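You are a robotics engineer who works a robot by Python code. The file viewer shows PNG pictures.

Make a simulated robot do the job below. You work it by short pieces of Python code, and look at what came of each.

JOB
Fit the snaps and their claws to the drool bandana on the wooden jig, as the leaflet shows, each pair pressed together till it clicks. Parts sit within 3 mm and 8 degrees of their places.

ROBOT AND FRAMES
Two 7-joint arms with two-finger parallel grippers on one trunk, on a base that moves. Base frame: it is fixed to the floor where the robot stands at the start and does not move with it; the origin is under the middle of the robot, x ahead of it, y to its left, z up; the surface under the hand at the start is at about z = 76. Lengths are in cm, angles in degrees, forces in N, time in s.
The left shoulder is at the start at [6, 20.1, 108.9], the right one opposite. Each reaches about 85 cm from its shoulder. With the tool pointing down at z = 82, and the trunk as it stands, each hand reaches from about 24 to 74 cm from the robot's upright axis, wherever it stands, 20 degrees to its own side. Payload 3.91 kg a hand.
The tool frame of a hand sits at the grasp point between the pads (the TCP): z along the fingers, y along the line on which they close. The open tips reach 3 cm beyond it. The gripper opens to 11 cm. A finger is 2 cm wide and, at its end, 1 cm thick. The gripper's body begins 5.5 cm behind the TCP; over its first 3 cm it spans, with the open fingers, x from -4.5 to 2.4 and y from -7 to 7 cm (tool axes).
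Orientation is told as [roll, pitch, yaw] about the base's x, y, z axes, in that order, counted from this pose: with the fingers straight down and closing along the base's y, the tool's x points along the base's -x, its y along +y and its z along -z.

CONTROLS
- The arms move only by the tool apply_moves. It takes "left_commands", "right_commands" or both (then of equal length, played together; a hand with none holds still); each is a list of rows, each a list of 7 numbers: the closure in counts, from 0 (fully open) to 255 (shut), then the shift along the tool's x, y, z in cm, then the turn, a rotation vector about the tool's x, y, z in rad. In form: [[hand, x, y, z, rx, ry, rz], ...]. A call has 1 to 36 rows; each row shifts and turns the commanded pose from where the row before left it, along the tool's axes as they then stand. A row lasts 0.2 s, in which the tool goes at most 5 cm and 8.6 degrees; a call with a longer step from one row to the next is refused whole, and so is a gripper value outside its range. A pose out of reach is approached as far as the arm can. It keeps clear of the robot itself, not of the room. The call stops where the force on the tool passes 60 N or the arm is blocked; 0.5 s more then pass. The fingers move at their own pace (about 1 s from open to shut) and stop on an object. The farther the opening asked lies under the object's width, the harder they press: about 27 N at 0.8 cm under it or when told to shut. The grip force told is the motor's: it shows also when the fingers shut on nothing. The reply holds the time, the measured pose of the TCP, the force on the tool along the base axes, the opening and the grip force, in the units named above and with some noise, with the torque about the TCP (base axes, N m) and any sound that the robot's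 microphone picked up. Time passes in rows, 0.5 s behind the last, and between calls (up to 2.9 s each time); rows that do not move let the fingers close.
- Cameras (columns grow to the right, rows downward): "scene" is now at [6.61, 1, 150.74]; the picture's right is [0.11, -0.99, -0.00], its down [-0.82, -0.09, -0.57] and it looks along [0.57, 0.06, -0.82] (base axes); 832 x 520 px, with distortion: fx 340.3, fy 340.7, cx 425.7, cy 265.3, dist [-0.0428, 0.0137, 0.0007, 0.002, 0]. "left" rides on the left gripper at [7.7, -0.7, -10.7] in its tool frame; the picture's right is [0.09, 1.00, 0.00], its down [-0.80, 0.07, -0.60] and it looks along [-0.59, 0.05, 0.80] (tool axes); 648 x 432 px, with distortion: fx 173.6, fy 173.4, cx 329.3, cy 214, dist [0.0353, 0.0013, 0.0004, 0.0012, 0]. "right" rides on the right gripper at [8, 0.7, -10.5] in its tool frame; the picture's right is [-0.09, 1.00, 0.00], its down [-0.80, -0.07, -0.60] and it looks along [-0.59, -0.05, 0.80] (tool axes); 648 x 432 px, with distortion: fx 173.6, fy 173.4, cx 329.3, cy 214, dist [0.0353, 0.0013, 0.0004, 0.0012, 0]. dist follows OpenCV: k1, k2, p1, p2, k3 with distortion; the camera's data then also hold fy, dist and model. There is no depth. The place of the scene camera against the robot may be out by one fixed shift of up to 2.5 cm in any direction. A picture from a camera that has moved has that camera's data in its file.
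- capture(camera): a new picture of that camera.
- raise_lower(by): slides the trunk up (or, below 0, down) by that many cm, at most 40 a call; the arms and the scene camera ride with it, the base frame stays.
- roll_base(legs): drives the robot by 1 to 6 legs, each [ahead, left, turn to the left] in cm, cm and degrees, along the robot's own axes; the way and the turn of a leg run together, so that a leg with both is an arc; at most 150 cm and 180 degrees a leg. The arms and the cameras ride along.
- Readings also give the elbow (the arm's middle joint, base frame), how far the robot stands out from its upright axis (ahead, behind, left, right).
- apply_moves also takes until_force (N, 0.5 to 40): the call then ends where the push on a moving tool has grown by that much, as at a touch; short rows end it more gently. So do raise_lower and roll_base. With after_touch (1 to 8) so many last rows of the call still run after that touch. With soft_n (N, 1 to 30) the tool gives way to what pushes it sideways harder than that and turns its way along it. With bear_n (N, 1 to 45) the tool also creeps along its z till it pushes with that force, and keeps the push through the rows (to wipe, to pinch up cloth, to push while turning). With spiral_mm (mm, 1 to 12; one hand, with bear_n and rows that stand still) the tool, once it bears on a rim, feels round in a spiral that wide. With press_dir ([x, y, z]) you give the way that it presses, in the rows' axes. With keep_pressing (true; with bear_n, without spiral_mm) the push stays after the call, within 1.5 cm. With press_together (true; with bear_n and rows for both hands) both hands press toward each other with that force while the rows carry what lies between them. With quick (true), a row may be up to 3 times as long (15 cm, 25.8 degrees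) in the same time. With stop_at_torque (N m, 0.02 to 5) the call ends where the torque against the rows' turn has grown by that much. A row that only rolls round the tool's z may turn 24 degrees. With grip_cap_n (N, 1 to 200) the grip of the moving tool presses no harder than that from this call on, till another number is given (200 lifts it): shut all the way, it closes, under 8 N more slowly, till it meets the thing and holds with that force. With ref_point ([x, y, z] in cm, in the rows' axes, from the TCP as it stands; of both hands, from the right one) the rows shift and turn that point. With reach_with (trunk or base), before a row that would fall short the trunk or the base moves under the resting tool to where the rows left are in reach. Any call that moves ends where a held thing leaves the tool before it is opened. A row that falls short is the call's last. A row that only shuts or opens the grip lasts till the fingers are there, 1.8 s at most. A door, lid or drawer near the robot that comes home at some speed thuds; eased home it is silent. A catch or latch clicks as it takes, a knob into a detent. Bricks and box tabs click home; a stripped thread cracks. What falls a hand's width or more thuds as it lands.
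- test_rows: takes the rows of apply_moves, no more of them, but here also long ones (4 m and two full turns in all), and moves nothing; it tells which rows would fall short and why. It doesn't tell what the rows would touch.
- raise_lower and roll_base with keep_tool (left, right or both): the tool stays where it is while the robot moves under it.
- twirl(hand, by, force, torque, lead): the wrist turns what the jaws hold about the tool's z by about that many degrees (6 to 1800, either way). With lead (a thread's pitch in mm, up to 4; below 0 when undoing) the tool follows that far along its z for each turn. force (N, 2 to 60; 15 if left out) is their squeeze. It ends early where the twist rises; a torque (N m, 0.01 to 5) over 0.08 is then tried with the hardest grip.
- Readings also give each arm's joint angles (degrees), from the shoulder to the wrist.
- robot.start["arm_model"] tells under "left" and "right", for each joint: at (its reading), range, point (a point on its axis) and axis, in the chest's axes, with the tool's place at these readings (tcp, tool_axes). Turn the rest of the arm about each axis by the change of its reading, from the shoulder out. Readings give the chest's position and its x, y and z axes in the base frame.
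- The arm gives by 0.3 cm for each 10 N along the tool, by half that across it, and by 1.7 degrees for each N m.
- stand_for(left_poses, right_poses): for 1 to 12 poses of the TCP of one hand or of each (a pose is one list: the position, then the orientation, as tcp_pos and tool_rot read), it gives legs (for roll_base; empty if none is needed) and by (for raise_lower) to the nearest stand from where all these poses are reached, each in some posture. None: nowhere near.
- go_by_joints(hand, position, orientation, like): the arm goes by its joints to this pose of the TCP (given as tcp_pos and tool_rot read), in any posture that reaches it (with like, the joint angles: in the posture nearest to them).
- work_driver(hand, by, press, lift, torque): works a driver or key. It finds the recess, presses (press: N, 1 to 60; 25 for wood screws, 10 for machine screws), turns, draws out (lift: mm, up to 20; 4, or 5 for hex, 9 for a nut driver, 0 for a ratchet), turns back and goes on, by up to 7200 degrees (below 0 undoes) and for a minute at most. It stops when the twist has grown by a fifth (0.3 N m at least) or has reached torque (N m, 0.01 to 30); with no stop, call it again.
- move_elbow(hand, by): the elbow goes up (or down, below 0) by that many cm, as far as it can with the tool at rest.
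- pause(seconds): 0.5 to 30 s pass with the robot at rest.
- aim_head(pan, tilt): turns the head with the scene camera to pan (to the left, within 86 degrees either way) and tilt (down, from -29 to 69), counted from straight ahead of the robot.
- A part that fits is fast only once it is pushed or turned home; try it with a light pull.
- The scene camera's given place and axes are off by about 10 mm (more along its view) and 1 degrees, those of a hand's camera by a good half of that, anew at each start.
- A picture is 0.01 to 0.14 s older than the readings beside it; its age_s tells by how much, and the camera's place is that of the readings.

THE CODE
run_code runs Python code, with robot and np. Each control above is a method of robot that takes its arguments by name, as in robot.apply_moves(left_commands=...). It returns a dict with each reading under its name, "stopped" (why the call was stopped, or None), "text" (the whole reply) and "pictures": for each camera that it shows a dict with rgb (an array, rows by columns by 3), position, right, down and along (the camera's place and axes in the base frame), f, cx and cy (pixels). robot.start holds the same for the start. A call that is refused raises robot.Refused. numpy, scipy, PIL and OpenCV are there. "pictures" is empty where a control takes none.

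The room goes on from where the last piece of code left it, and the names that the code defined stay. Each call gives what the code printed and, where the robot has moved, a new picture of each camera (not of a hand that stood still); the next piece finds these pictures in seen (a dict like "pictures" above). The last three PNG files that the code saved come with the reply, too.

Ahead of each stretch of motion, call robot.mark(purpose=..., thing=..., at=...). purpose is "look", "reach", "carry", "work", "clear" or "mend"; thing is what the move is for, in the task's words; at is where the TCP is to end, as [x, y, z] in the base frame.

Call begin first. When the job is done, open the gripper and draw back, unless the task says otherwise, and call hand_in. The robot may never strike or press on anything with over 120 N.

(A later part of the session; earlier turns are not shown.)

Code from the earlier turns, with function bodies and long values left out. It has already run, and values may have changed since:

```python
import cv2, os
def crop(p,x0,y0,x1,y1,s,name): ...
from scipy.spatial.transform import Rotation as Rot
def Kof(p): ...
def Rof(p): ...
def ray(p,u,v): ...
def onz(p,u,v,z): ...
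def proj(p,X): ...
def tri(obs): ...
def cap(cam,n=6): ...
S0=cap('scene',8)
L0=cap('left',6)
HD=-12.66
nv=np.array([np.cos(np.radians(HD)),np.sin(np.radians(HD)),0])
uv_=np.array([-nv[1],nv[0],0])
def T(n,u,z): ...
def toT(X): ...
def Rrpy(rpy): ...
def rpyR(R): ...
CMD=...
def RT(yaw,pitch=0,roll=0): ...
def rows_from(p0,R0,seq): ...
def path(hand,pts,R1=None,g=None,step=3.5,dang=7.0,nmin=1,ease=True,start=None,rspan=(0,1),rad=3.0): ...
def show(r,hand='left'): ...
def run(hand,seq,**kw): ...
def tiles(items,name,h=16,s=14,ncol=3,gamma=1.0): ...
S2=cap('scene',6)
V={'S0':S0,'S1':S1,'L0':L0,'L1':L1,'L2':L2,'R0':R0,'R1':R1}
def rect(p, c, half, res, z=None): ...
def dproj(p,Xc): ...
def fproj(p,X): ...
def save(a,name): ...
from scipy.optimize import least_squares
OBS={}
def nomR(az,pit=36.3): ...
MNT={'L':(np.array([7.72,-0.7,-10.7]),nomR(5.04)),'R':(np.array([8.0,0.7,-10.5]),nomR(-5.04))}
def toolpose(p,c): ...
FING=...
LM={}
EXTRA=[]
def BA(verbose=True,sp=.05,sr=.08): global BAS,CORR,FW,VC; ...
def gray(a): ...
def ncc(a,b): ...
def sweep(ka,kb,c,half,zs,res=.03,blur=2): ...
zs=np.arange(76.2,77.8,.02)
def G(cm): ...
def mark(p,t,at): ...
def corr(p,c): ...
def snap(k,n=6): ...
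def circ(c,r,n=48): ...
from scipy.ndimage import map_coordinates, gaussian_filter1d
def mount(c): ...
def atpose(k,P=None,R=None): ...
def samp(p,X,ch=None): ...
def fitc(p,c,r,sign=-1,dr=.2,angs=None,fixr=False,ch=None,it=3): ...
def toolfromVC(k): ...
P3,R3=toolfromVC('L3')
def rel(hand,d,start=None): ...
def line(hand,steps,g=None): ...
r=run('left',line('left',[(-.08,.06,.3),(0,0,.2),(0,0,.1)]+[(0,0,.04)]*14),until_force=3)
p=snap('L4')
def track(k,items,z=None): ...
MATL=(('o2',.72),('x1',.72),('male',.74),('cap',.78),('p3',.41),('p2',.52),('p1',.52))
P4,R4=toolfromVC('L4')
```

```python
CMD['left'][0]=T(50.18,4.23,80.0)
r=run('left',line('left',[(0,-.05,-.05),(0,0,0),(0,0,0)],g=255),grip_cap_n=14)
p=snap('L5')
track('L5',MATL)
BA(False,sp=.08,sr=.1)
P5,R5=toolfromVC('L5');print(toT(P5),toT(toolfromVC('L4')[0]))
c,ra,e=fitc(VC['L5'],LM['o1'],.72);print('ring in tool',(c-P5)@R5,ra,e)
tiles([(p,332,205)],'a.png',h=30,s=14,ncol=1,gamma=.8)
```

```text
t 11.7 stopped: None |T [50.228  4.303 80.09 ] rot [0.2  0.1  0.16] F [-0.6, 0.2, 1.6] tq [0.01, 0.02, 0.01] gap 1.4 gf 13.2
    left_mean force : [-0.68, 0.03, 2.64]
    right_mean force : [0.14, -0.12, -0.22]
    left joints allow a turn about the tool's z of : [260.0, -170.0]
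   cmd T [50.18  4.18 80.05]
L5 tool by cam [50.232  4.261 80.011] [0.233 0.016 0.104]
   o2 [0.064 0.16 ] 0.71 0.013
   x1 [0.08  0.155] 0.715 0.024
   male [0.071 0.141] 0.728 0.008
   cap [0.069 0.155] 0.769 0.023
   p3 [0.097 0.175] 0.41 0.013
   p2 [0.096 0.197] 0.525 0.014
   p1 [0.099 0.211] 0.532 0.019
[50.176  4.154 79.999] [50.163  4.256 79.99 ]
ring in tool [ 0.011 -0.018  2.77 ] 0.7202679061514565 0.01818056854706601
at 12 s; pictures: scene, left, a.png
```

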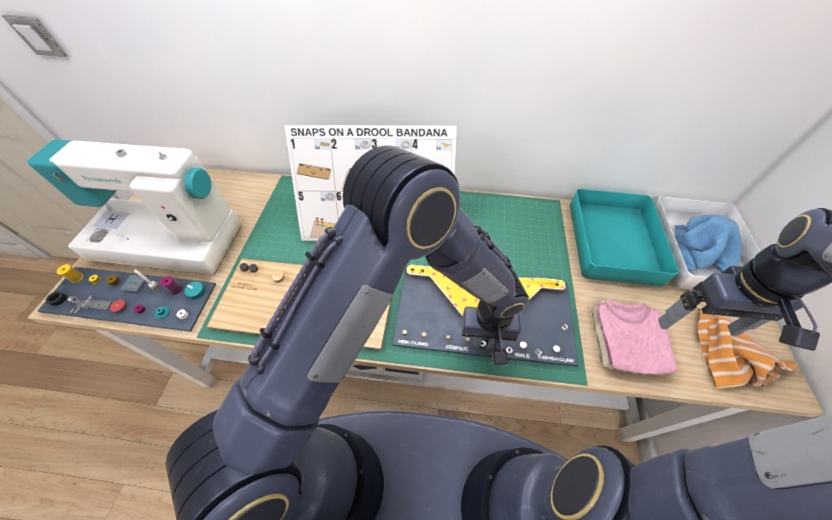

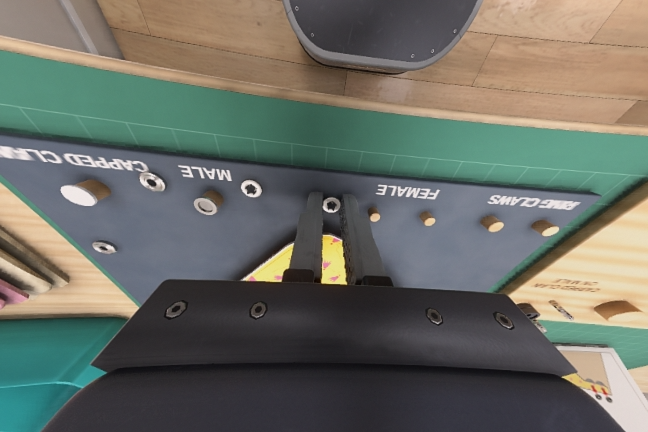

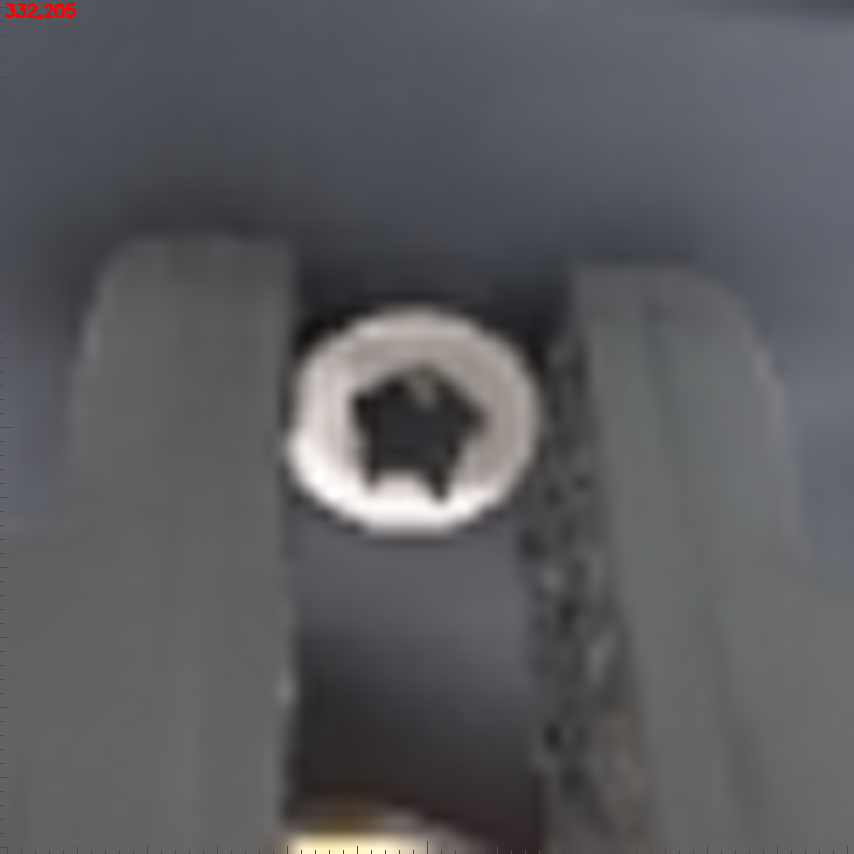

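```python
VC['S2']=corr(S2,'S')
print('wheel',toT(tri([(VC['S2'],199.5,183.5),(VC['L1'],523,303)])[0]))
d1=onz(VC['L1'],451.7,198.5,78.3);d2=onz(VC['L1'],441,197.6,78.3);print(toT(d1),toT(d2))
mark("carry","first ring claw",[d1[0],d1[1],81.3])
r=run('left',path('left',[T(50.18,4.18,85),T(55,28,86),T(61.5,56,84)],RT(55),step=4,rspan=(.08,1),rad=3))
p=snap('L6')
tiles([(p,332,205)],'a.png',h=30,s=14,ncol=1,gamma=.8)
```

```text
wheel [73.021 72.366 97.711]
[63.688 66.626 78.3  ] [63.659 64.015 78.3  ]
t 16.2 stopped: None |T [61.668 56.13  84.04 ] rot [ 0.   -0.2  54.76] F [-0.5, -0.1, 0.4] tq [0.03, 0.0, -0.01] gap 1.4 gf 13.4
    left joints allow a turn about the tool's z of : [240.0, -180.0]
   cmd T [61.5 56.  84. ]
L6 tool by cam [61.708 56.004 84.299] [-0.186 -0.375 54.78 ]
at 16 s; pictures: scene, left, a.png
```

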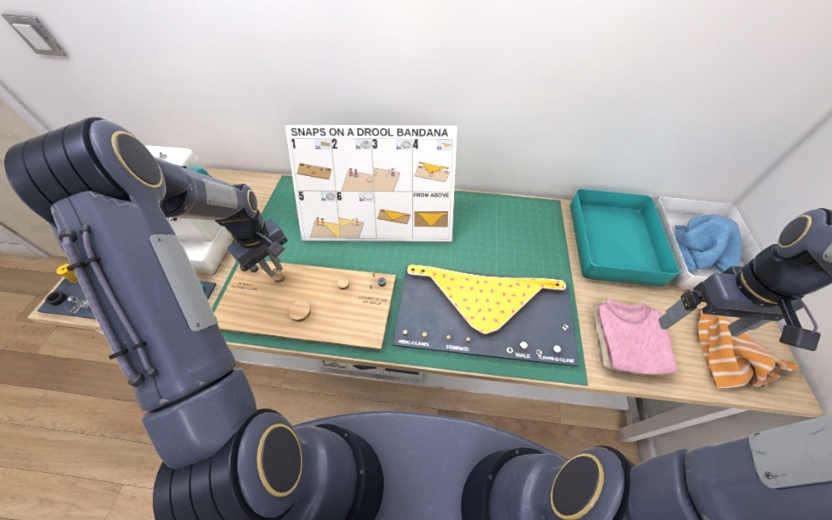

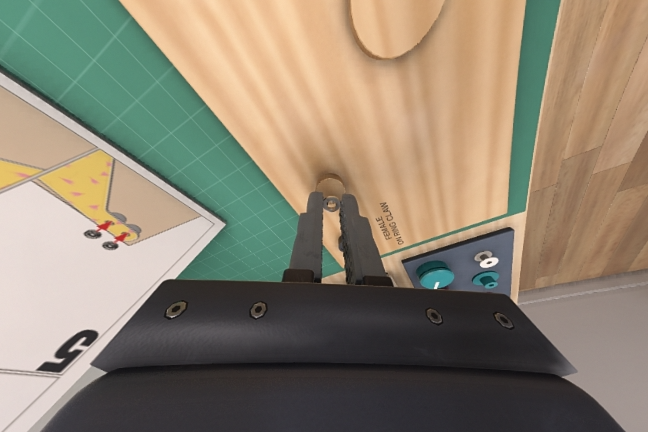

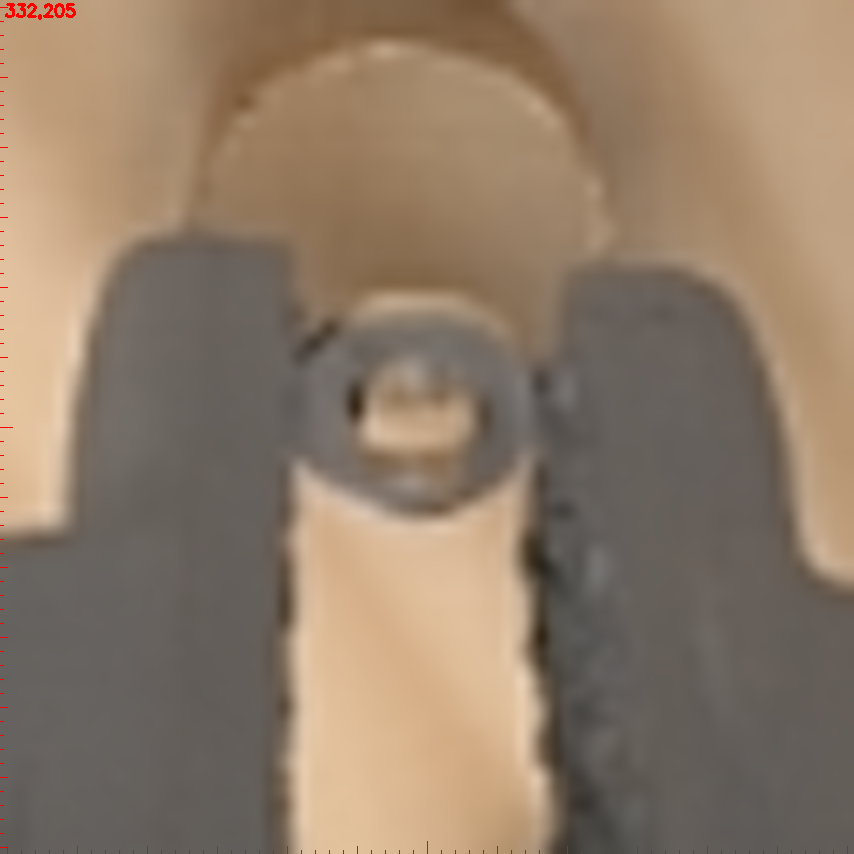

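```python
r=run('left',path('left',[T(63.55,66.55,84.2)],RT(66),step=3))
p=snap('L7')
crop(V['L7'],270,130,400,230,11,'a.png')
save(rect(p,(63.7,65.3,78.3),(2.2,3.5),.005),'b.png')
crop(V['L6'],60,190,160,270,12,'c.png')
```

```text
t 17.7 stopped: None |T [63.625 66.624 84.29 ] rot [-0.1  -0.1  65.66] F [0.1, -0.1, -0.6] tq [0.02, -0.02, 0.01] gap 1.4 gf 13.2
    left joints allow a turn about the tool's z of : [230.0, -160.0]
   cmd T [63.55 66.55 84.2 ]
L7 tool by cam [63.662 66.576 84.31 ] [-0.22  -0.312 65.745]
at 18 s; pictures: scene, left, a.png, b.png, c.png
```

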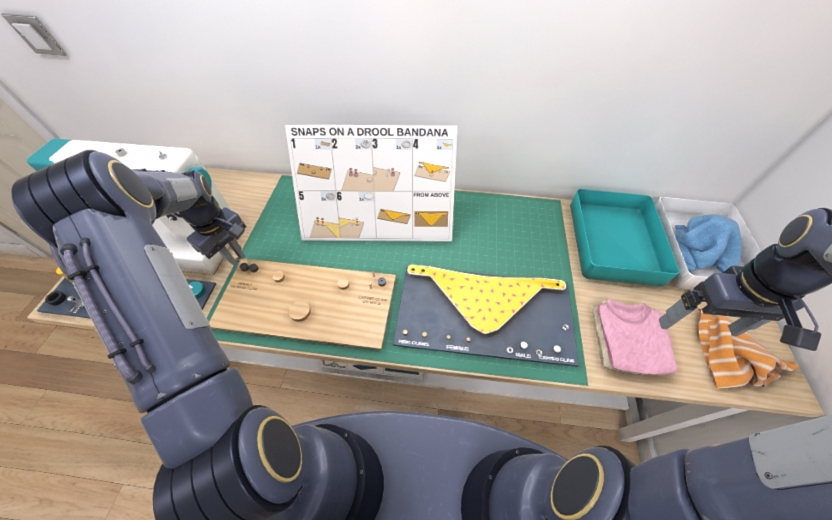

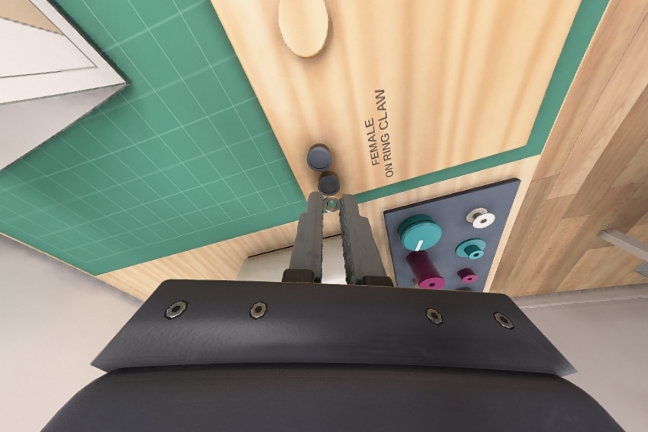

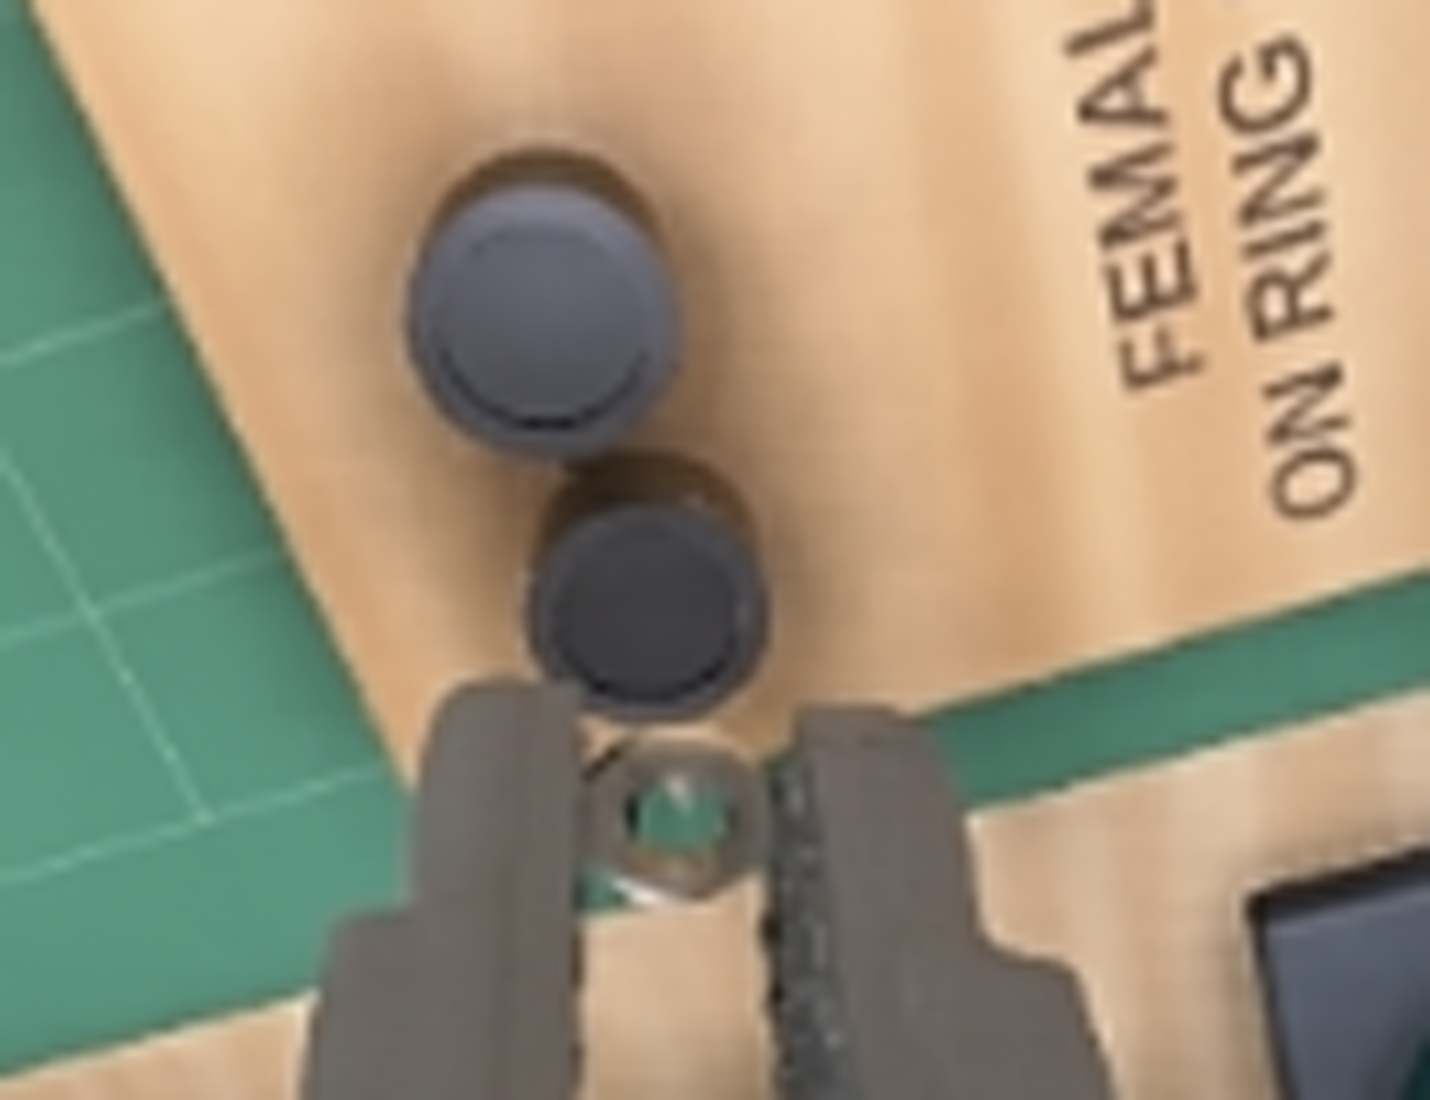

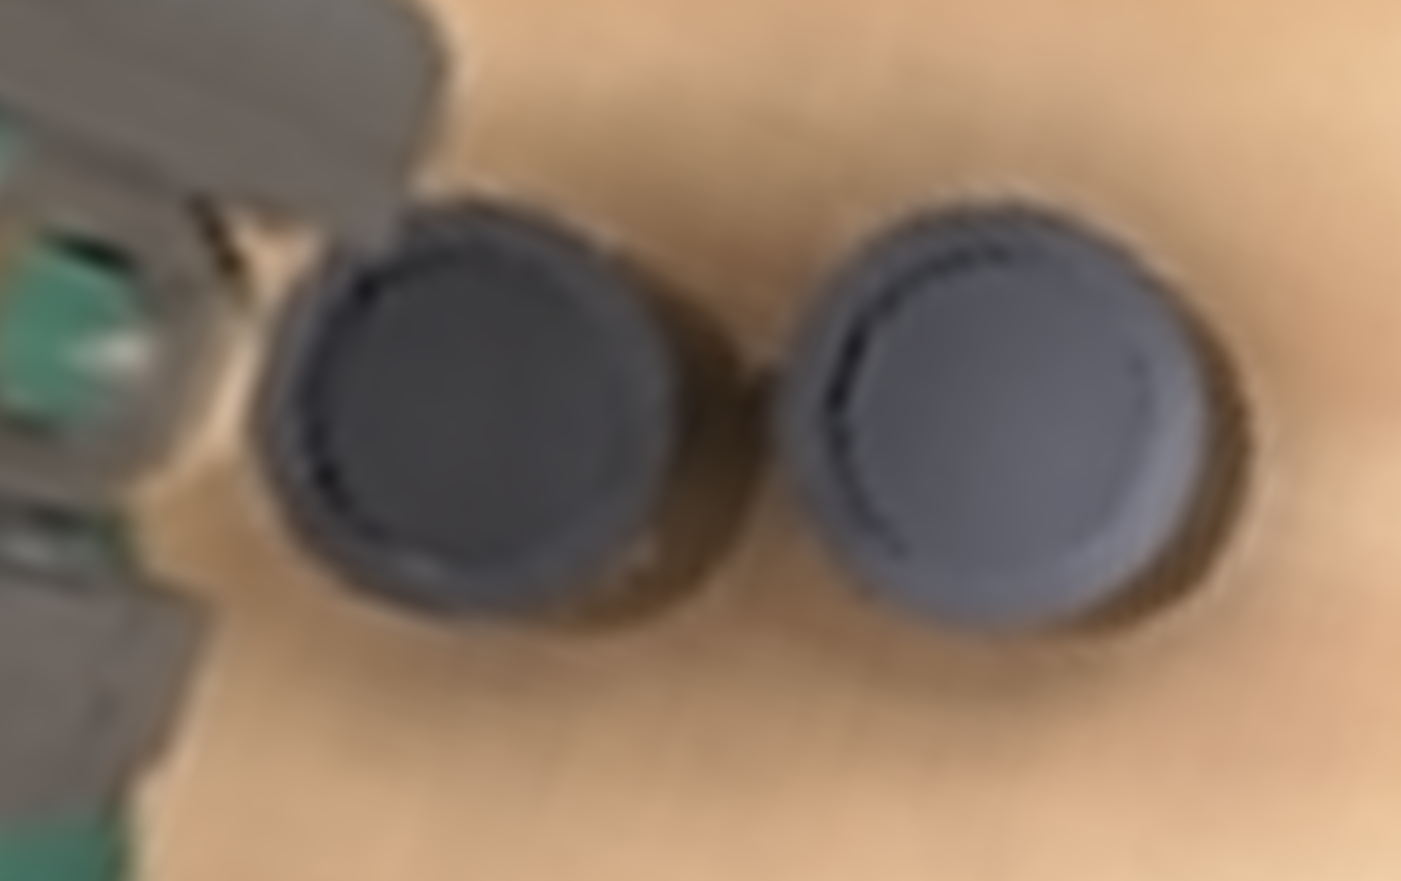

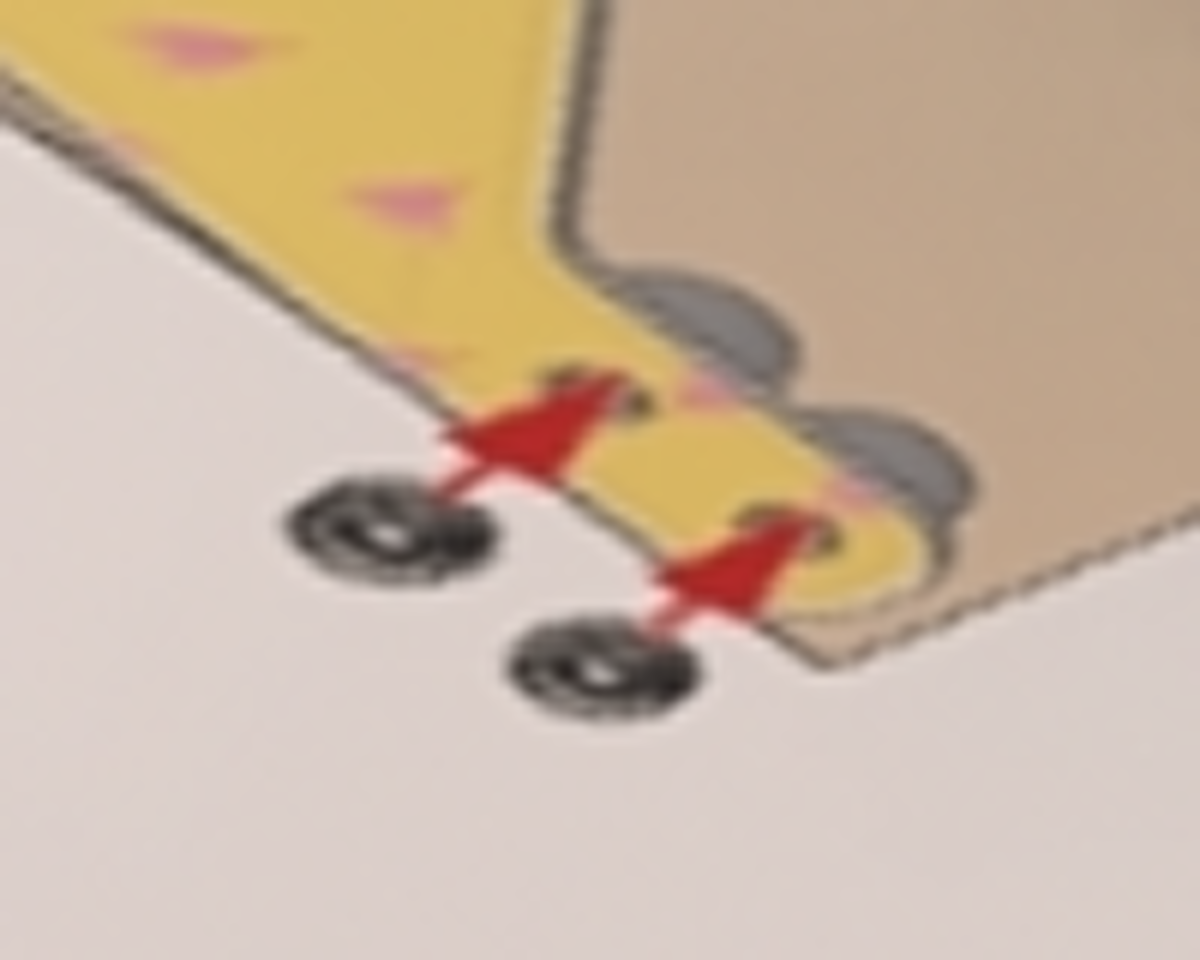

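```python
def match(ka,kb,c,half,res=.02,search=.5,blur=2,ch=None):
    f=(lambda a:a.mean(-1)) if ch is None else (lambda a:a@np.array(ch,np.float32))
    A=cv2.GaussianBlur(f(rect(VC[ka],c,half,res)),(0,0),blur);B=cv2.GaussianBlur(f(rect(VC[kb],c,(half[0]+search,half[1]+search),res)),(0,0),blur)
    M=cv2.matchTemplate(B,A,cv2.TM_CCOEFF_NORMED);i,j=np.unravel_index(M.argmax(),M.shape);i0,j0=(np.array(M.shape)-1)/2
    def sub(a,b,c_): return .5*(a-c_)/(a-2*b+c_)
    di=sub(*M[i-1:i+2,j]) if 0<i<M.shape[0]-1 else 0;dj=sub(*M[i,j-1:j+2]) if 0<j<M.shape[1]-1 else 0
    return np.array([c[0]-(i+di-i0)*res,c[1]-(j+dj-j0)*res,c[2]]),float(M.max())
PATCH={}
def addpatch(n,ka,c,half,others,**kw):
    PATCH[n]=(ka,half);LM[n]=T(*c);OBS[(ka,n)]=(fproj(VC[ka],LM[n]),.2)
    for kb in others: seepatch(n,kb,**kw)
def seepatch(n,kb,thr=.6,**kw):
    ka,half=PATCH[n];c=toT(onz(VC[ka],*OBS[(ka,n)][0],LM[n][2]))
    m,s=match(ka,kb,c,half,**kw);print('  ',n,kb,(m-c)[:2],round(s,2))
    if s>thr: OBS[(kb,n)]=(fproj(VC[kb],T(*m)),.25)
save(np.vstack([rect(VC[k],(58,60,77.2),(4,10),.02) for k in ('L7','L6','L1')]),'a.png')
addpatch('txtL','L7',(58.1,64.5,77.2),(1.4,3.9),['L6','L1','S1'],blur=4)
for k in ('L7','L1'):
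    for n,c0 in (('die1',T(63.85,66.48,78.3)),('die2',T(63.82,63.83,78.3))):
        if k=='L7':
            angs=np.arange(0,360,7.5) if n=='die2' else np.arange(55,370,7.5)
            c,ra,e=fitc(VC[k],c0,1.05,sign=1,ch=(1,0,-1),angs=angs,dr=.12)
        else:
            c,ra,e=fitc(VC[k],d1 if n=='die1' else d2,1.05,sign=1,angs=np.arange(-20,130 if n=='die1' else 60,7.5),fixr=True,dr=.25)
        print(k,n,toT(c),ra,e);OBS[(k,n)]=(fproj(VC[k],c),.25 if k=='L7' else .4);LM.setdefault(n,c)
tiles([(V['L7'],527,146,fproj(VC['L7'],LM['jigFL'])),(V['L6'],507,215,fproj(VC['L6'],LM['jigFL'])),(V['L1'],446,198,np.vstack([fproj(VC['L1'],circ(onz(VC['L1'],*OBS[('L1',n)][0],78.3),1.05)) for n in ('die1','die2')]))],'b.png')
```

```text
txtL L6 [0.09  0.262] 0.82
   txtL L1 [0.04  0.149] 0.82
   txtL S1 [0.096 0.142] 0.78
L7 die1 [63.85  66.463 78.3  ] 1.0560516272722122 0.010913318898587742
L7 die2 [63.821 63.838 78.3  ] 1.068419615661905 0.007829124035176431
L1 die1 [63.809 66.569 78.3  ] 1.05 0.028748084231659324
L1 die2 [63.784 64.008 78.3  ] 1.05 0.02370787553723377
at 18 s; pictures: a.png, b.png
```

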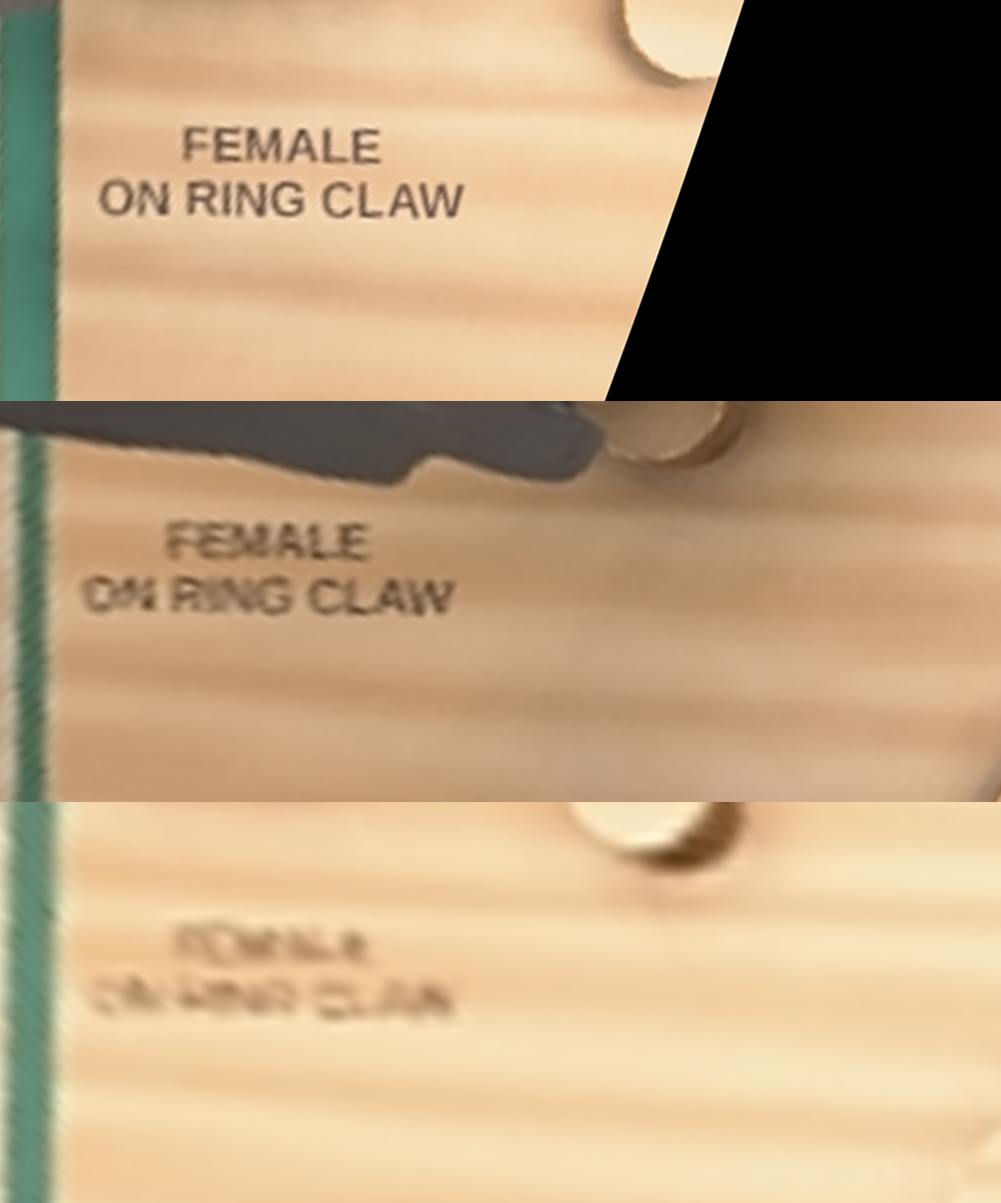

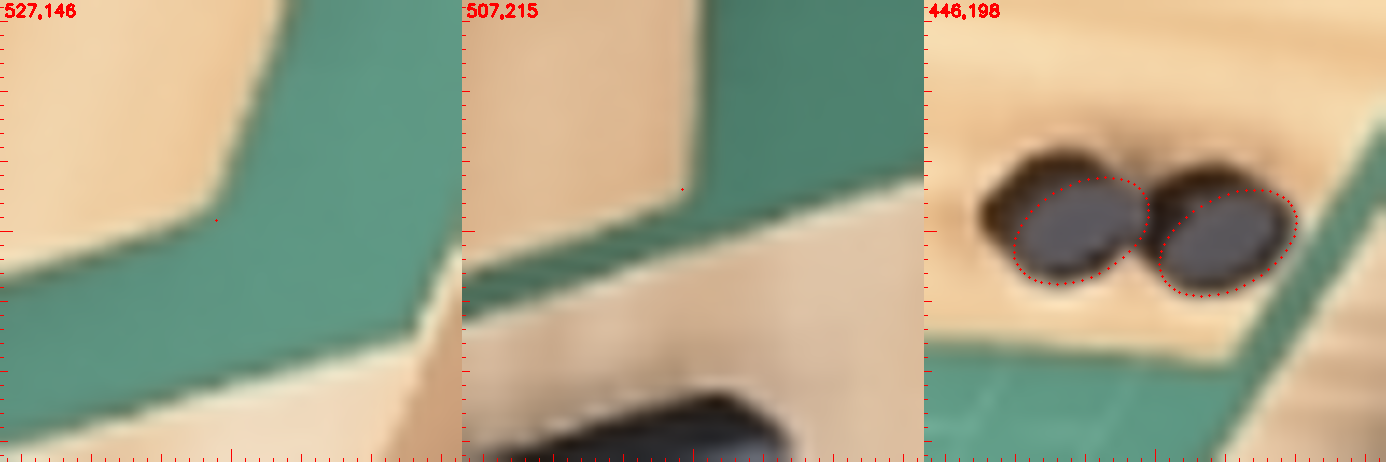

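```python
OBS[('L7','jigFL')]=(np.array([525.95,144.3]),.4);OBS[('L6','jigFL')]=(np.array([507,212.9]),.4)
for k in ('L0','L1','S1'): OBS.pop((k,'restL'),None)
BA(False,sp=.08,sr=.1)
for k,c0,angs in (('L7',T(61.85,56.3,78.45),np.arange(-40,190,7.5)),('L1',T(61.85,56.35,78.45),np.arange(140,330,7.5))):
    c,ra,e=fitc(VC[k],c0,1.3,angs=angs,dr=.25);print(k,toT(c),ra,e)
    if k=='L7': OBS[(k,'restL')]=(fproj(VC[k],c),.5);rL=ra
    else:
        c,ra,e=fitc(VC[k],c,rL,angs=angs,fixr=True);OBS[(k,'restL')]=(fproj(VC[k],c),.4)
cb=toT(tri([(VC['L7'],483,219.5),(VC['L6'],489,262),(VC['L1'],544,135)])[0]);print('bobbin',cb)
addpatch('bob','L7',cb,(1.0,1.0),['L6','L1'],blur=4)
addpatch('txtL1','L7',(58.0,66.3,77.2),(.55,1.7),['L6'],blur=3)
addpatch('txtL2','L7',(58.0,62.3,77.2),(.55,1.7),['L6'],blur=3)
BA(True,sp=.08,sr=.1)
P7,R7=toolfromVC('L7');print(toT(P7),rpyR(R7)-[0,0,HD])
for n in ('die1','die2','die3','txtL','txtL1','txtL2','restL','jigFL'): print(n,toT(LM[n]),(LM[n]-P7)@R7)
def held(k,z=2.77,half=1.2,res=.005):
    # top view of what is held, in tool axes: up = -x (away from camera), left = +y
    q=atpose(k,np.zeros(3),RT(0));im=np.clip(rect(q,(0,0,-z),half,res),0,255).astype(np.uint8).copy();return q,im
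ims=[]
for k in ('L5','L6','L7'):
    q,im=held(k);m=im.shape[0]//2;cv2.circle(im,(m,m),140,(255,0,0),1);cv2.drawMarker(im,(m,m),(255,0,0),0,10,1);ims.append(im)
save(np.hstack(ims),'a.png')
```

```text
L7 [61.892 56.296 78.45 ] 1.3867765194576145 0.012643236930165561
L1 [61.966 56.408 78.45 ] 1.3675545038405403 0.02516788853658492
bobbin [49.245 76.253 77.996]
   bob L6 [-0.014 -0.006] 0.96
   bob L1 [-0.032  0.03 ] 0.92
   txtL1 L6 [0.081 0.158] 0.89
   txtL2 L6 [0.08  0.143] 0.94
S [ 0.863 -0.055 -0.433 -0.306  0.993 -0.013] +- [0.296 0.422 0.156 0.298 0.194 0.114]
L [-0.373 -0.921  1.633  0.358  1.011  0.064] +- [0.035 0.046 0.078 0.179 0.121 0.083]
R [ 0.034  1.05   0.671 -0.293  0.764 -0.115] +- [0.047 0.065 0.083 0.229 0.141 0.102]
w [0.956 0.072] finger rms 0.2981440537553693
L0 n 20 rms 0.21 [ 0.033  0.195  0.08   0.017 -0.024 -0.016] []
L1 n 26 rms 0.12 [ 0.014 -0.005  0.024 -0.003  0.002 -0.039] []
L2 n 15 rms 0.10 [ 0.015 -0.051 -0.053  0.018 -0.016 -0.06 ] []
L3 n 10 rms 0.05 [ 0.04  -0.096  0.03  -0.032 -0.016  0.033] []
L4 n 8 rms 0.05 [ 0.007  0.163 -0.018  0.059 -0.006  0.028] []
L5 n 7 rms 0.06 [-0.064 -0.091 -0.005 -0.04   0.032 -0.004] []
L6 n 5 rms 0.09 [-0.047  0.029 -0.08  -0.039 -0.     0.007] []
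L7 n 8 rms 0.04 [ 0.013 -0.006  0.056  0.027  0.017  0.02 ] []
R0 n 17 rms 0.22 [ 0.101  0.102 -0.102 -0.035 -0.028  0.   ] []
R1 n 16 rms 0.16 [0.004 0.058 0.042 0.081 0.003 0.011] []
S0 n 22 rms 0.16 [-0.291  0.036  0.104  0.016  0.041 -0.001] []
S1 n 26 rms 0.18 [ 0.026 -0.011 -0.011 -0.028 -0.035 -0.001] []
[63.668 66.578 84.367] [-0.19  -0.323 65.764]
die1 [63.846 66.449 78.407] [ 0.078 -0.195  5.961]
die2 [63.799 63.805 78.506] [ 2.508 -1.238  5.851]
die3 [63.522 29.809 78.292] [ 33.622 -14.94    5.935]
txtL [58.147 64.458 77.428] [4.239 4.187 6.902]
txtL1 [58.066 66.188 77.45 ] [2.694 4.972 6.886]
txtL2 [58.064 62.25  77.438] [6.286 3.357 6.883]
restL [61.901 56.322 78.612] [10.11  -2.58   5.707]
jigFL [46.949 68.839 77.369] [ 4.841 16.197  6.918]
at 18 s; pictures: a.png
```

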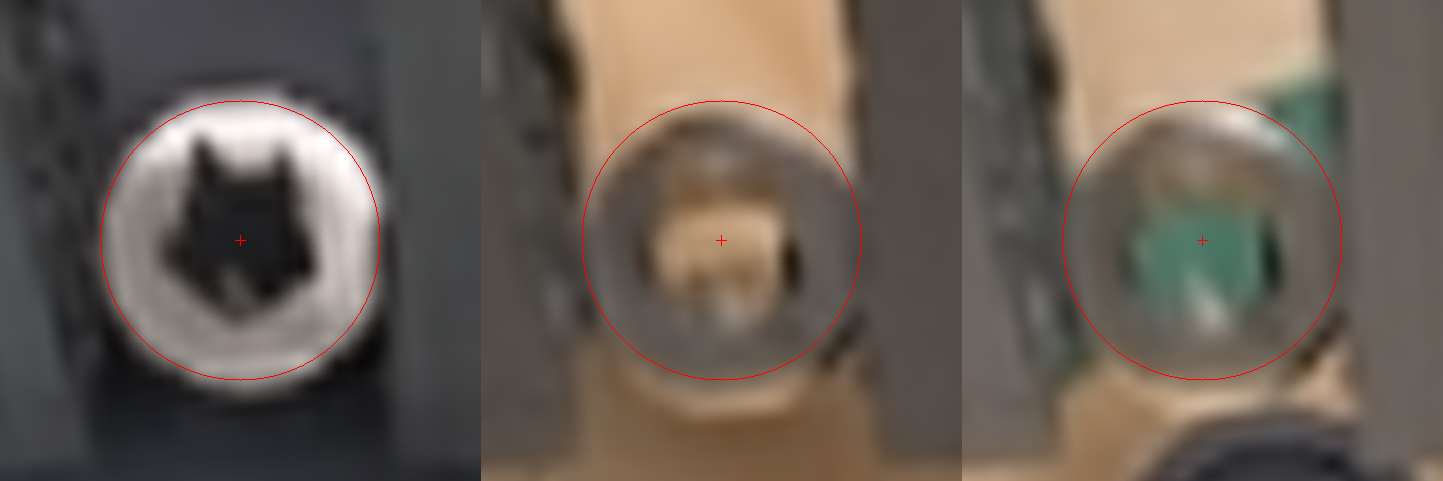

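```python
EXTRA.append(lambda L:[(L['die1'][2]-L['die2'][2])/.005,(L['txtL1'][2]-L['txtL2'][2])/.01,(L['txtL'][2]-L['txtL2'][2])/.01])
BA(False,sp=.08,sr=.1)
P7,R7=toolfromVC('L7');d=(LM['die1']-P7)@R7;print(d)
r=run('left',path('left',[rel('left',(d[0]-.02,d[1]+.01,d[2]-3.5))],step=1.0))
p=snap('L8')
def setguess(k,kref):
    Pr,Rr=toolfromVC(kref);Pc,Rc=V[kref]['cmd'][:2];Pn,Rn=V[k]['cmd'][:2]
    VC[k]=atpose(k,Pr+Rr@(Rc.T@(Pn-Pc)),Rr@Rc.T@Rn)
setguess('L8','L7')
c,ra,e=fitc(VC['L8'],LM['die2'],1.05,sign=1,ch=(1,0,-1),dr=.12,angs=np.arange(150,390,7.5));print(toT(c-LM['die2']),ra,e)
crop(V['L8'],270,150,400,240,11,'a.png')
```

```text
[ 0.111 -0.199  5.897]
t 18.8 stopped: None |T [63.758 66.582 81.8  ] rot [ 0.   -0.1  65.66] F [0.3, -0.3, 0.3] tq [-0.01, 0.01, 0.0] gap 1.4 gf 13.2
    left joints allow a turn about the tool's z of : [230.0, -160.0]
   cmd T [63.685 66.39  81.803]
L8 tool by cam [63.815 66.385 81.755] [-0.12  -0.196 65.699]
[0.061 0.056 0.   ] 1.0671226924774557 0.007205052863554979
at 19 s; pictures: scene, left, a.png
```

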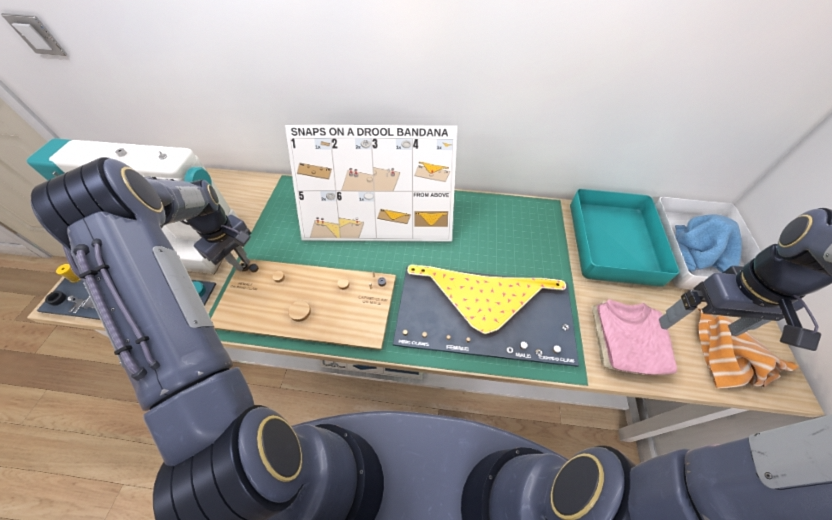

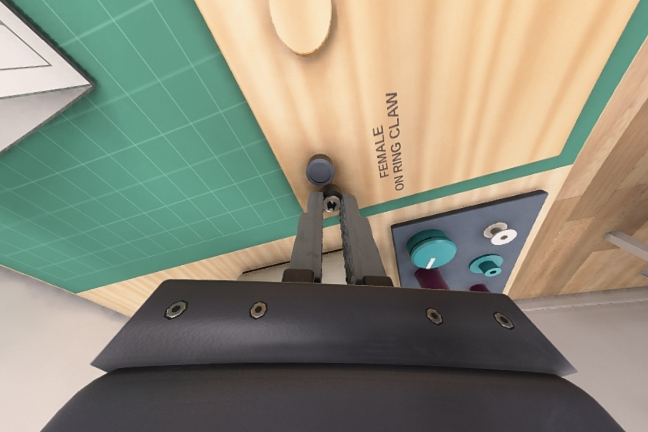

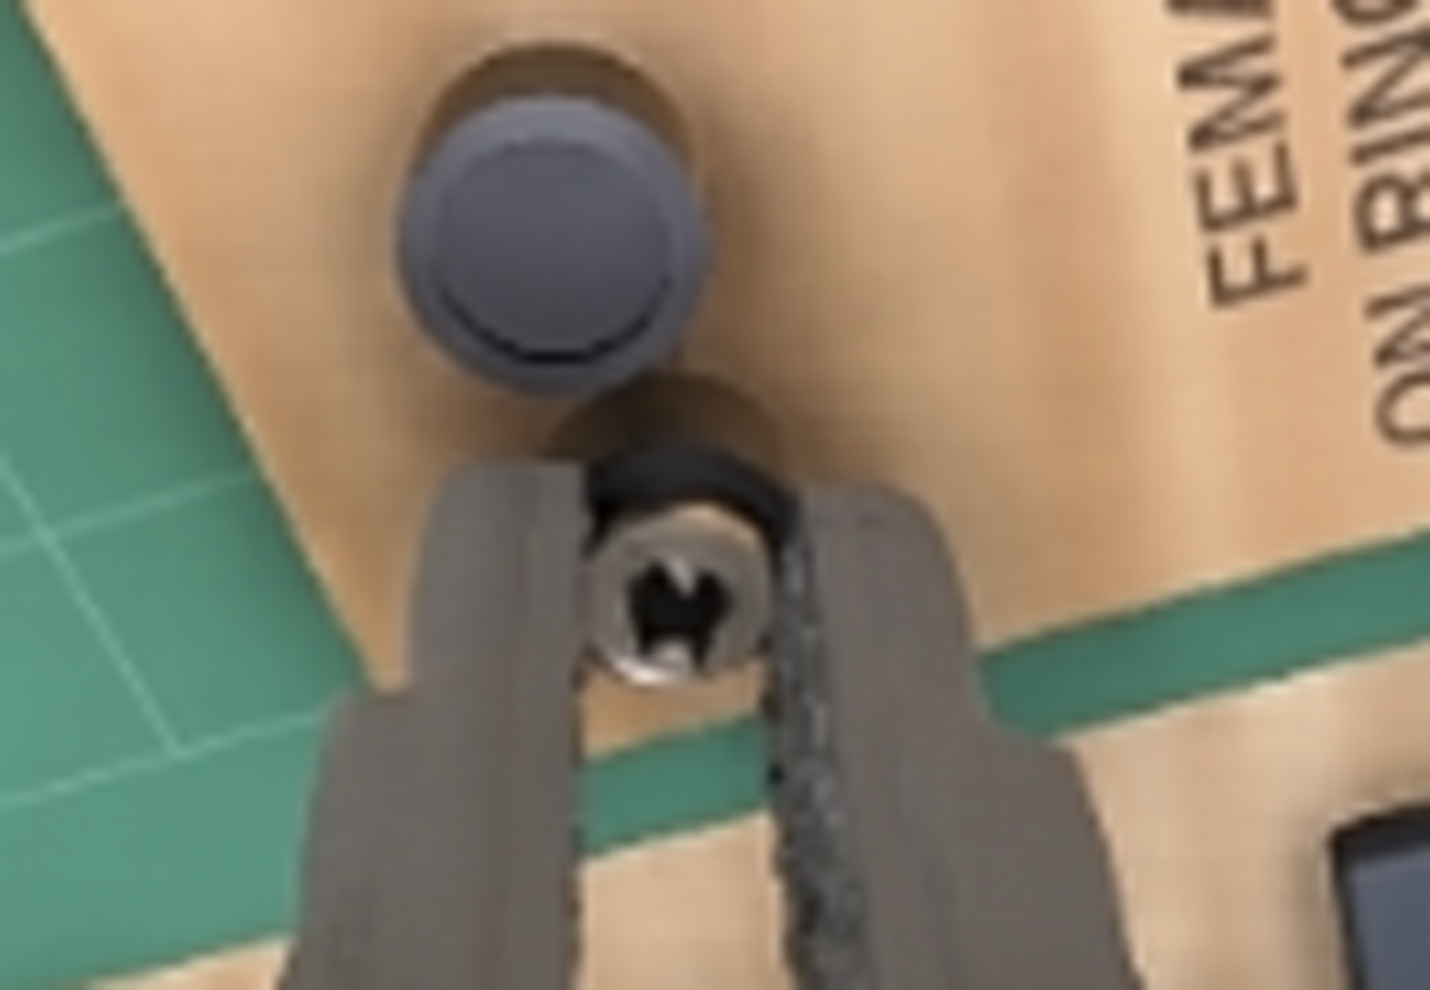

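```python
import time
RELS=[('L2','L3',.03),('L7','L8',.025),('L6','L7',.05)]
def BA(verbose=False,sp=.08,sr=.1,only=None):
    global CORR,VC,FW
    t0=time.time()
    names=sorted({n for _,n in OBS});vs=sorted({k for k,_ in OBS});nvw=len(vs)
    keys=list(OBS);iv=np.array([vs.index(k) for k,_ in keys]);il=np.array([names.index(n) for _,n in keys])
    UV=np.array([OBS[k][0] for k in keys]);SG=np.array([OBS[k][1] for k in keys])[:,None]
    ic=np.array(['SLR'.index(k[0]) for k in vs]);isS=ic[iv]==0
    R0s=np.array([Rof(V[k]) for k in vs]);P0=np.array([V[k]['position'] for k in vs])
    SV=np.array([np.r_[[sp*(3 if k[1:]=='0' else 1)]*3,[sr]*3] for k in vs])
    tn=np.array([MNT[k[0]][0] if k[0]!='S' else np.zeros(3) for k in vs]);Rn=np.array([MNT[k[0]][1] if k[0]!='S' else np.eye(3) for k in vs])
    rl=[(vs.index(a),vs.index(b),s,V[a]['cmd'][1].T@(V[b]['cmd'][0]-V[a]['cmd'][0]),V[a]['cmd'][1].T@V[b]['cmd'][1]) for a,b,s in RELS if a in vs and b in vs]
    fc=np.array(['SLR'.index(f[0]) for f in FING]);fsx=np.array([f[1] for f in FING]);fy=np.array([f[2] for f in FING]);fuv=np.array([f[3] for f in FING])
    ft=np.array([MNT[f[0]][0] for f in FING]);fR=np.array([MNT[f[0]][1] for f in FING])
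    def unpack(x): return x[:18].reshape(3,6),x[18:20],x[20:20+6*nvw].reshape(-1,6),x[20+6*nvw:].reshape(-1,3)
    def poses(m,pv):
        Rb=Rot.from_rotvec(np.radians(pv[:,3:])).as_matrix()@R0s;Pb=P0+pv[:,:3];Rm=Rot.from_rotvec(np.radians(m[:,3:])).as_matrix()
        return Pb+np.einsum('kij,kj->ki',Rb,m[ic,:3]),Rb@Rm[ic],Pb,Rb,Rm
    def res(x,det=False):
        m,w,pv,X=unpack(x);o,R,Pb,Rb,Rm=poses(m,pv)
        Xc=np.einsum('ki,kij->kj',X[il]-o[iv],R[iv]);e=np.where(isS[:,None],dproj(S0,Xc),dproj(L0,Xc))-UV
        if det: return e
        fo=ft+np.einsum('kij,kj->ki',fR,m[fc,:3]);fX=np.stack([fsx*w[0],fy+np.sign(fy)*w[1],0*fy+3],-1)
        fe=dproj(L0,np.einsum('ki,kij->kj',fX-fo,fR@Rm[fc]))-fuv
        out=[(e/SG).ravel(),(pv/SV).ravel(),fe.ravel()/.4,m[0]/np.r_[[2]*3,[1.5]*3],m[1],m[2],[(w[0]-1)/.1,w[1]/.1]]
        Rt=Rb@Rn.transpose(0,2,1);Pt=Pb-np.einsum('kij,kj->ki',Rt,tn)
        for a,b,s,dp,dR in rl:
            E=dR.T@Rt[a].T@Rt[b];out+=[(Rt[a].T@(Pt[b]-Pt[a])-dp)/s,np.degrees([E[2,1],E[0,2],E[1,0]])/(1.5*s)]
        Ld=dict(zip(names,X))
        for f in EXTRA: out.append(np.ravel(f(Ld)))
        return np.concatenate(out)
    x0=np.r_[np.concatenate([CORR[c] for c in 'SLR']),FW,np.ravel([PV.get(k,np.zeros(6)) for k in vs]),np.ravel([LM[n] for n in names])]
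    s=least_squares(res,x0,loss='soft_l1',f_scale=2.0,max_nfev=10,ftol=1e-5)
    m,w,pv,X=unpack(s.x);CORR=dict(zip('SLR',m));FW=w;LM.update(dict(zip(names,X)));PV.update(dict(zip(vs,pv)))
    o,R=poses(m,pv)[:2]
    for i,k in enumerate(vs):
        q=dict(V[k]);q.update(position=o[i],right=R[i][:,0],down=R[i][:,1],along=R[i][:,2]);VC[k]=q
    e=res(s.x,True)
    if verbose:
        for c in 'SLR': print(c,CORR[c])
    for i,k in enumerate(vs):
        if verbose or (only and k in only): print(k,'n',(iv==i).sum(),'rms %.2f'%np.sqrt((e[iv==i]**2).mean()),pv[i],[(keys[j][1],np.round(e[j],1).tolist()) for j in np.where(iv==i)[0] if np.abs(e[j]).max()>.7])
    print('BA %.1fs'%(time.time()-t0))
PV={}
OBS[('L8','die2')]=(fproj(VC['L8'],c),.15)
OBS[('L7','die2')]=(OBS[('L7','die2')][0],.15);OBS[('L7','die1')]=(OBS[('L7','die1')][0],.15)
c,ra,e=fitc(VC['L8'],LM['restL'],1.38,angs=np.arange(-20,170,7.5),dr=.2);print(ra);OBS[('L8','restL')]=(fproj(VC['L8'],c),.5)
for n in ('txtL','txtL1','txtL2','bob'): seepatch(n,'L8',blur=3)
BA(only=['L6','L7','L8'])
P8,R8=toolfromVC('L8');d=(LM['die1']-P8)@R8;print(d,toT(LM['die1']),toT(LM['die2']),toT(P8),toT(toolfromVC('L7')[0]),rpyR(R8))
print([fitc(VC[k],LM['die2'],1.05,sign=1,ch=(1,0,-1),dr=.12,angs=np.arange(150,390,7.5))[1] for k in ('L7','L8')])
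tiles([(V['L8'],327,188,np.vstack([fproj(VC['L8'],circ(LM[n],q)) for n in ('die1','die2') for q in (.78,1.05)]))],'a.png',h=36,s=14,ncol=1,gamma=.7)
```

```text
1.3938369477595194
   txtL L8 [0.012 0.038] 0.98
   txtL1 L8 [0.011 0.048] 0.98
   txtL2 L8 [0.009 0.021] 0.98
   bob L8 [-0.058  0.1  ] 0.99
Traceback (most recent call last):
  File "code23", line 51, in <module>
    BA(only=['L6','L7','L8'])
    ~~^^^^^^^^^^^^^^^^^^^^^^^
  File "code23", line 14, in BA
    rl=[(vs.index(a),vs.index(b),s,V[a]['cmd'][1].T@(V[b]['cmd'][0]-V[a]['cmd'][0]),V[a]['cmd'][1].T@V[b]['cmd'][1]) for a,b,s in RELS if a in vs and b in vs]
                                   ~~~~^^^^^^^
KeyError: 'cmd'
at 19 s; pictures: none, as the robot has not moved
```

```python
V['L2']['cmd']=[T(50.93,1.52,85.05),Rrpy([0,-.22,-12.58]),195]
BA(only=['L2','L3','L6','L7','L8'])
P8,R8=toolfromVC('L8');d=(LM['die1']-P8)@R8;print(d,toT(LM['die1']),toT(LM['die2']),toT(P8),toT(toolfromVC('L7')[0]),rpyR(R8),CORR['L'])
print([fitc(VC[k],LM['die2'],1.05,sign=1,ch=(1,0,-1),dr=.12,angs=np.arange(150,390,7.5))[1] for k in ('L7','L8')])
tiles([(V['L8'],327,188,np.vstack([fproj(VC['L8'],circ(LM[n],q)) for n in ('die1','die2') for q in (.78,1.05)]))],'a.png',h=36,s=14,ncol=1,gamma=.7)
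for k in ('L5','L8'):
    q,im=held(k);c,ra,e=fitc(q,T(0,0,-2.77),.72,angs=np.r_[-50:51:5,130:231:5],dr=.15);print(k,c@RT(0),ra,e)
ims=[]
for k in ('L5','L8'):
    q,im=held(k);m=im.shape[0]//2;cv2.circle(im,(m,m),140,(255,0,0),1);cv2.drawMarker(im,(m,m),(255,0,0),0,10,1);ims.append(im)
save(np.hstack(ims),'b.png')
```

```text
L2 n 15 rms 0.11 [-0.003 -0.071 -0.063  0.056 -0.058 -0.027] []
L3 n 10 rms 0.08 [ 0.071 -0.083  0.041 -0.056  0.041  0.024] []
L6 n 5 rms 0.09 [-0.028  0.03  -0.165 -0.024  0.054 -0.016] []
L7 n 8 rms 0.12 [ 0.035 -0.029  0.022 -0.015  0.05   0.002] []
L8 n 6 rms 0.10 [-0.01   0.004  0.102  0.016 -0.091  0.03 ] []
BA 0.6s
[ 0.095 -0.044  3.244] [63.833 66.3   78.622] [63.808 63.737 78.622] [63.816 66.395 81.866] [63.694 66.55  84.327] [-0.184 -0.264 53.069] [-0.36  -0.967  1.633  0.168  0.956  0.082]
[np.float64(1.0436062918664928), np.float64(1.0441772844534458)]
L5 [ 0.012 -0.02   2.77 ] 0.726067884597693 0.006755407753007088
L8 [0.078 0.054 2.77 ] 0.7739403430058774 0.028819145839289247
at 19 s; pictures: a.png, b.png
```

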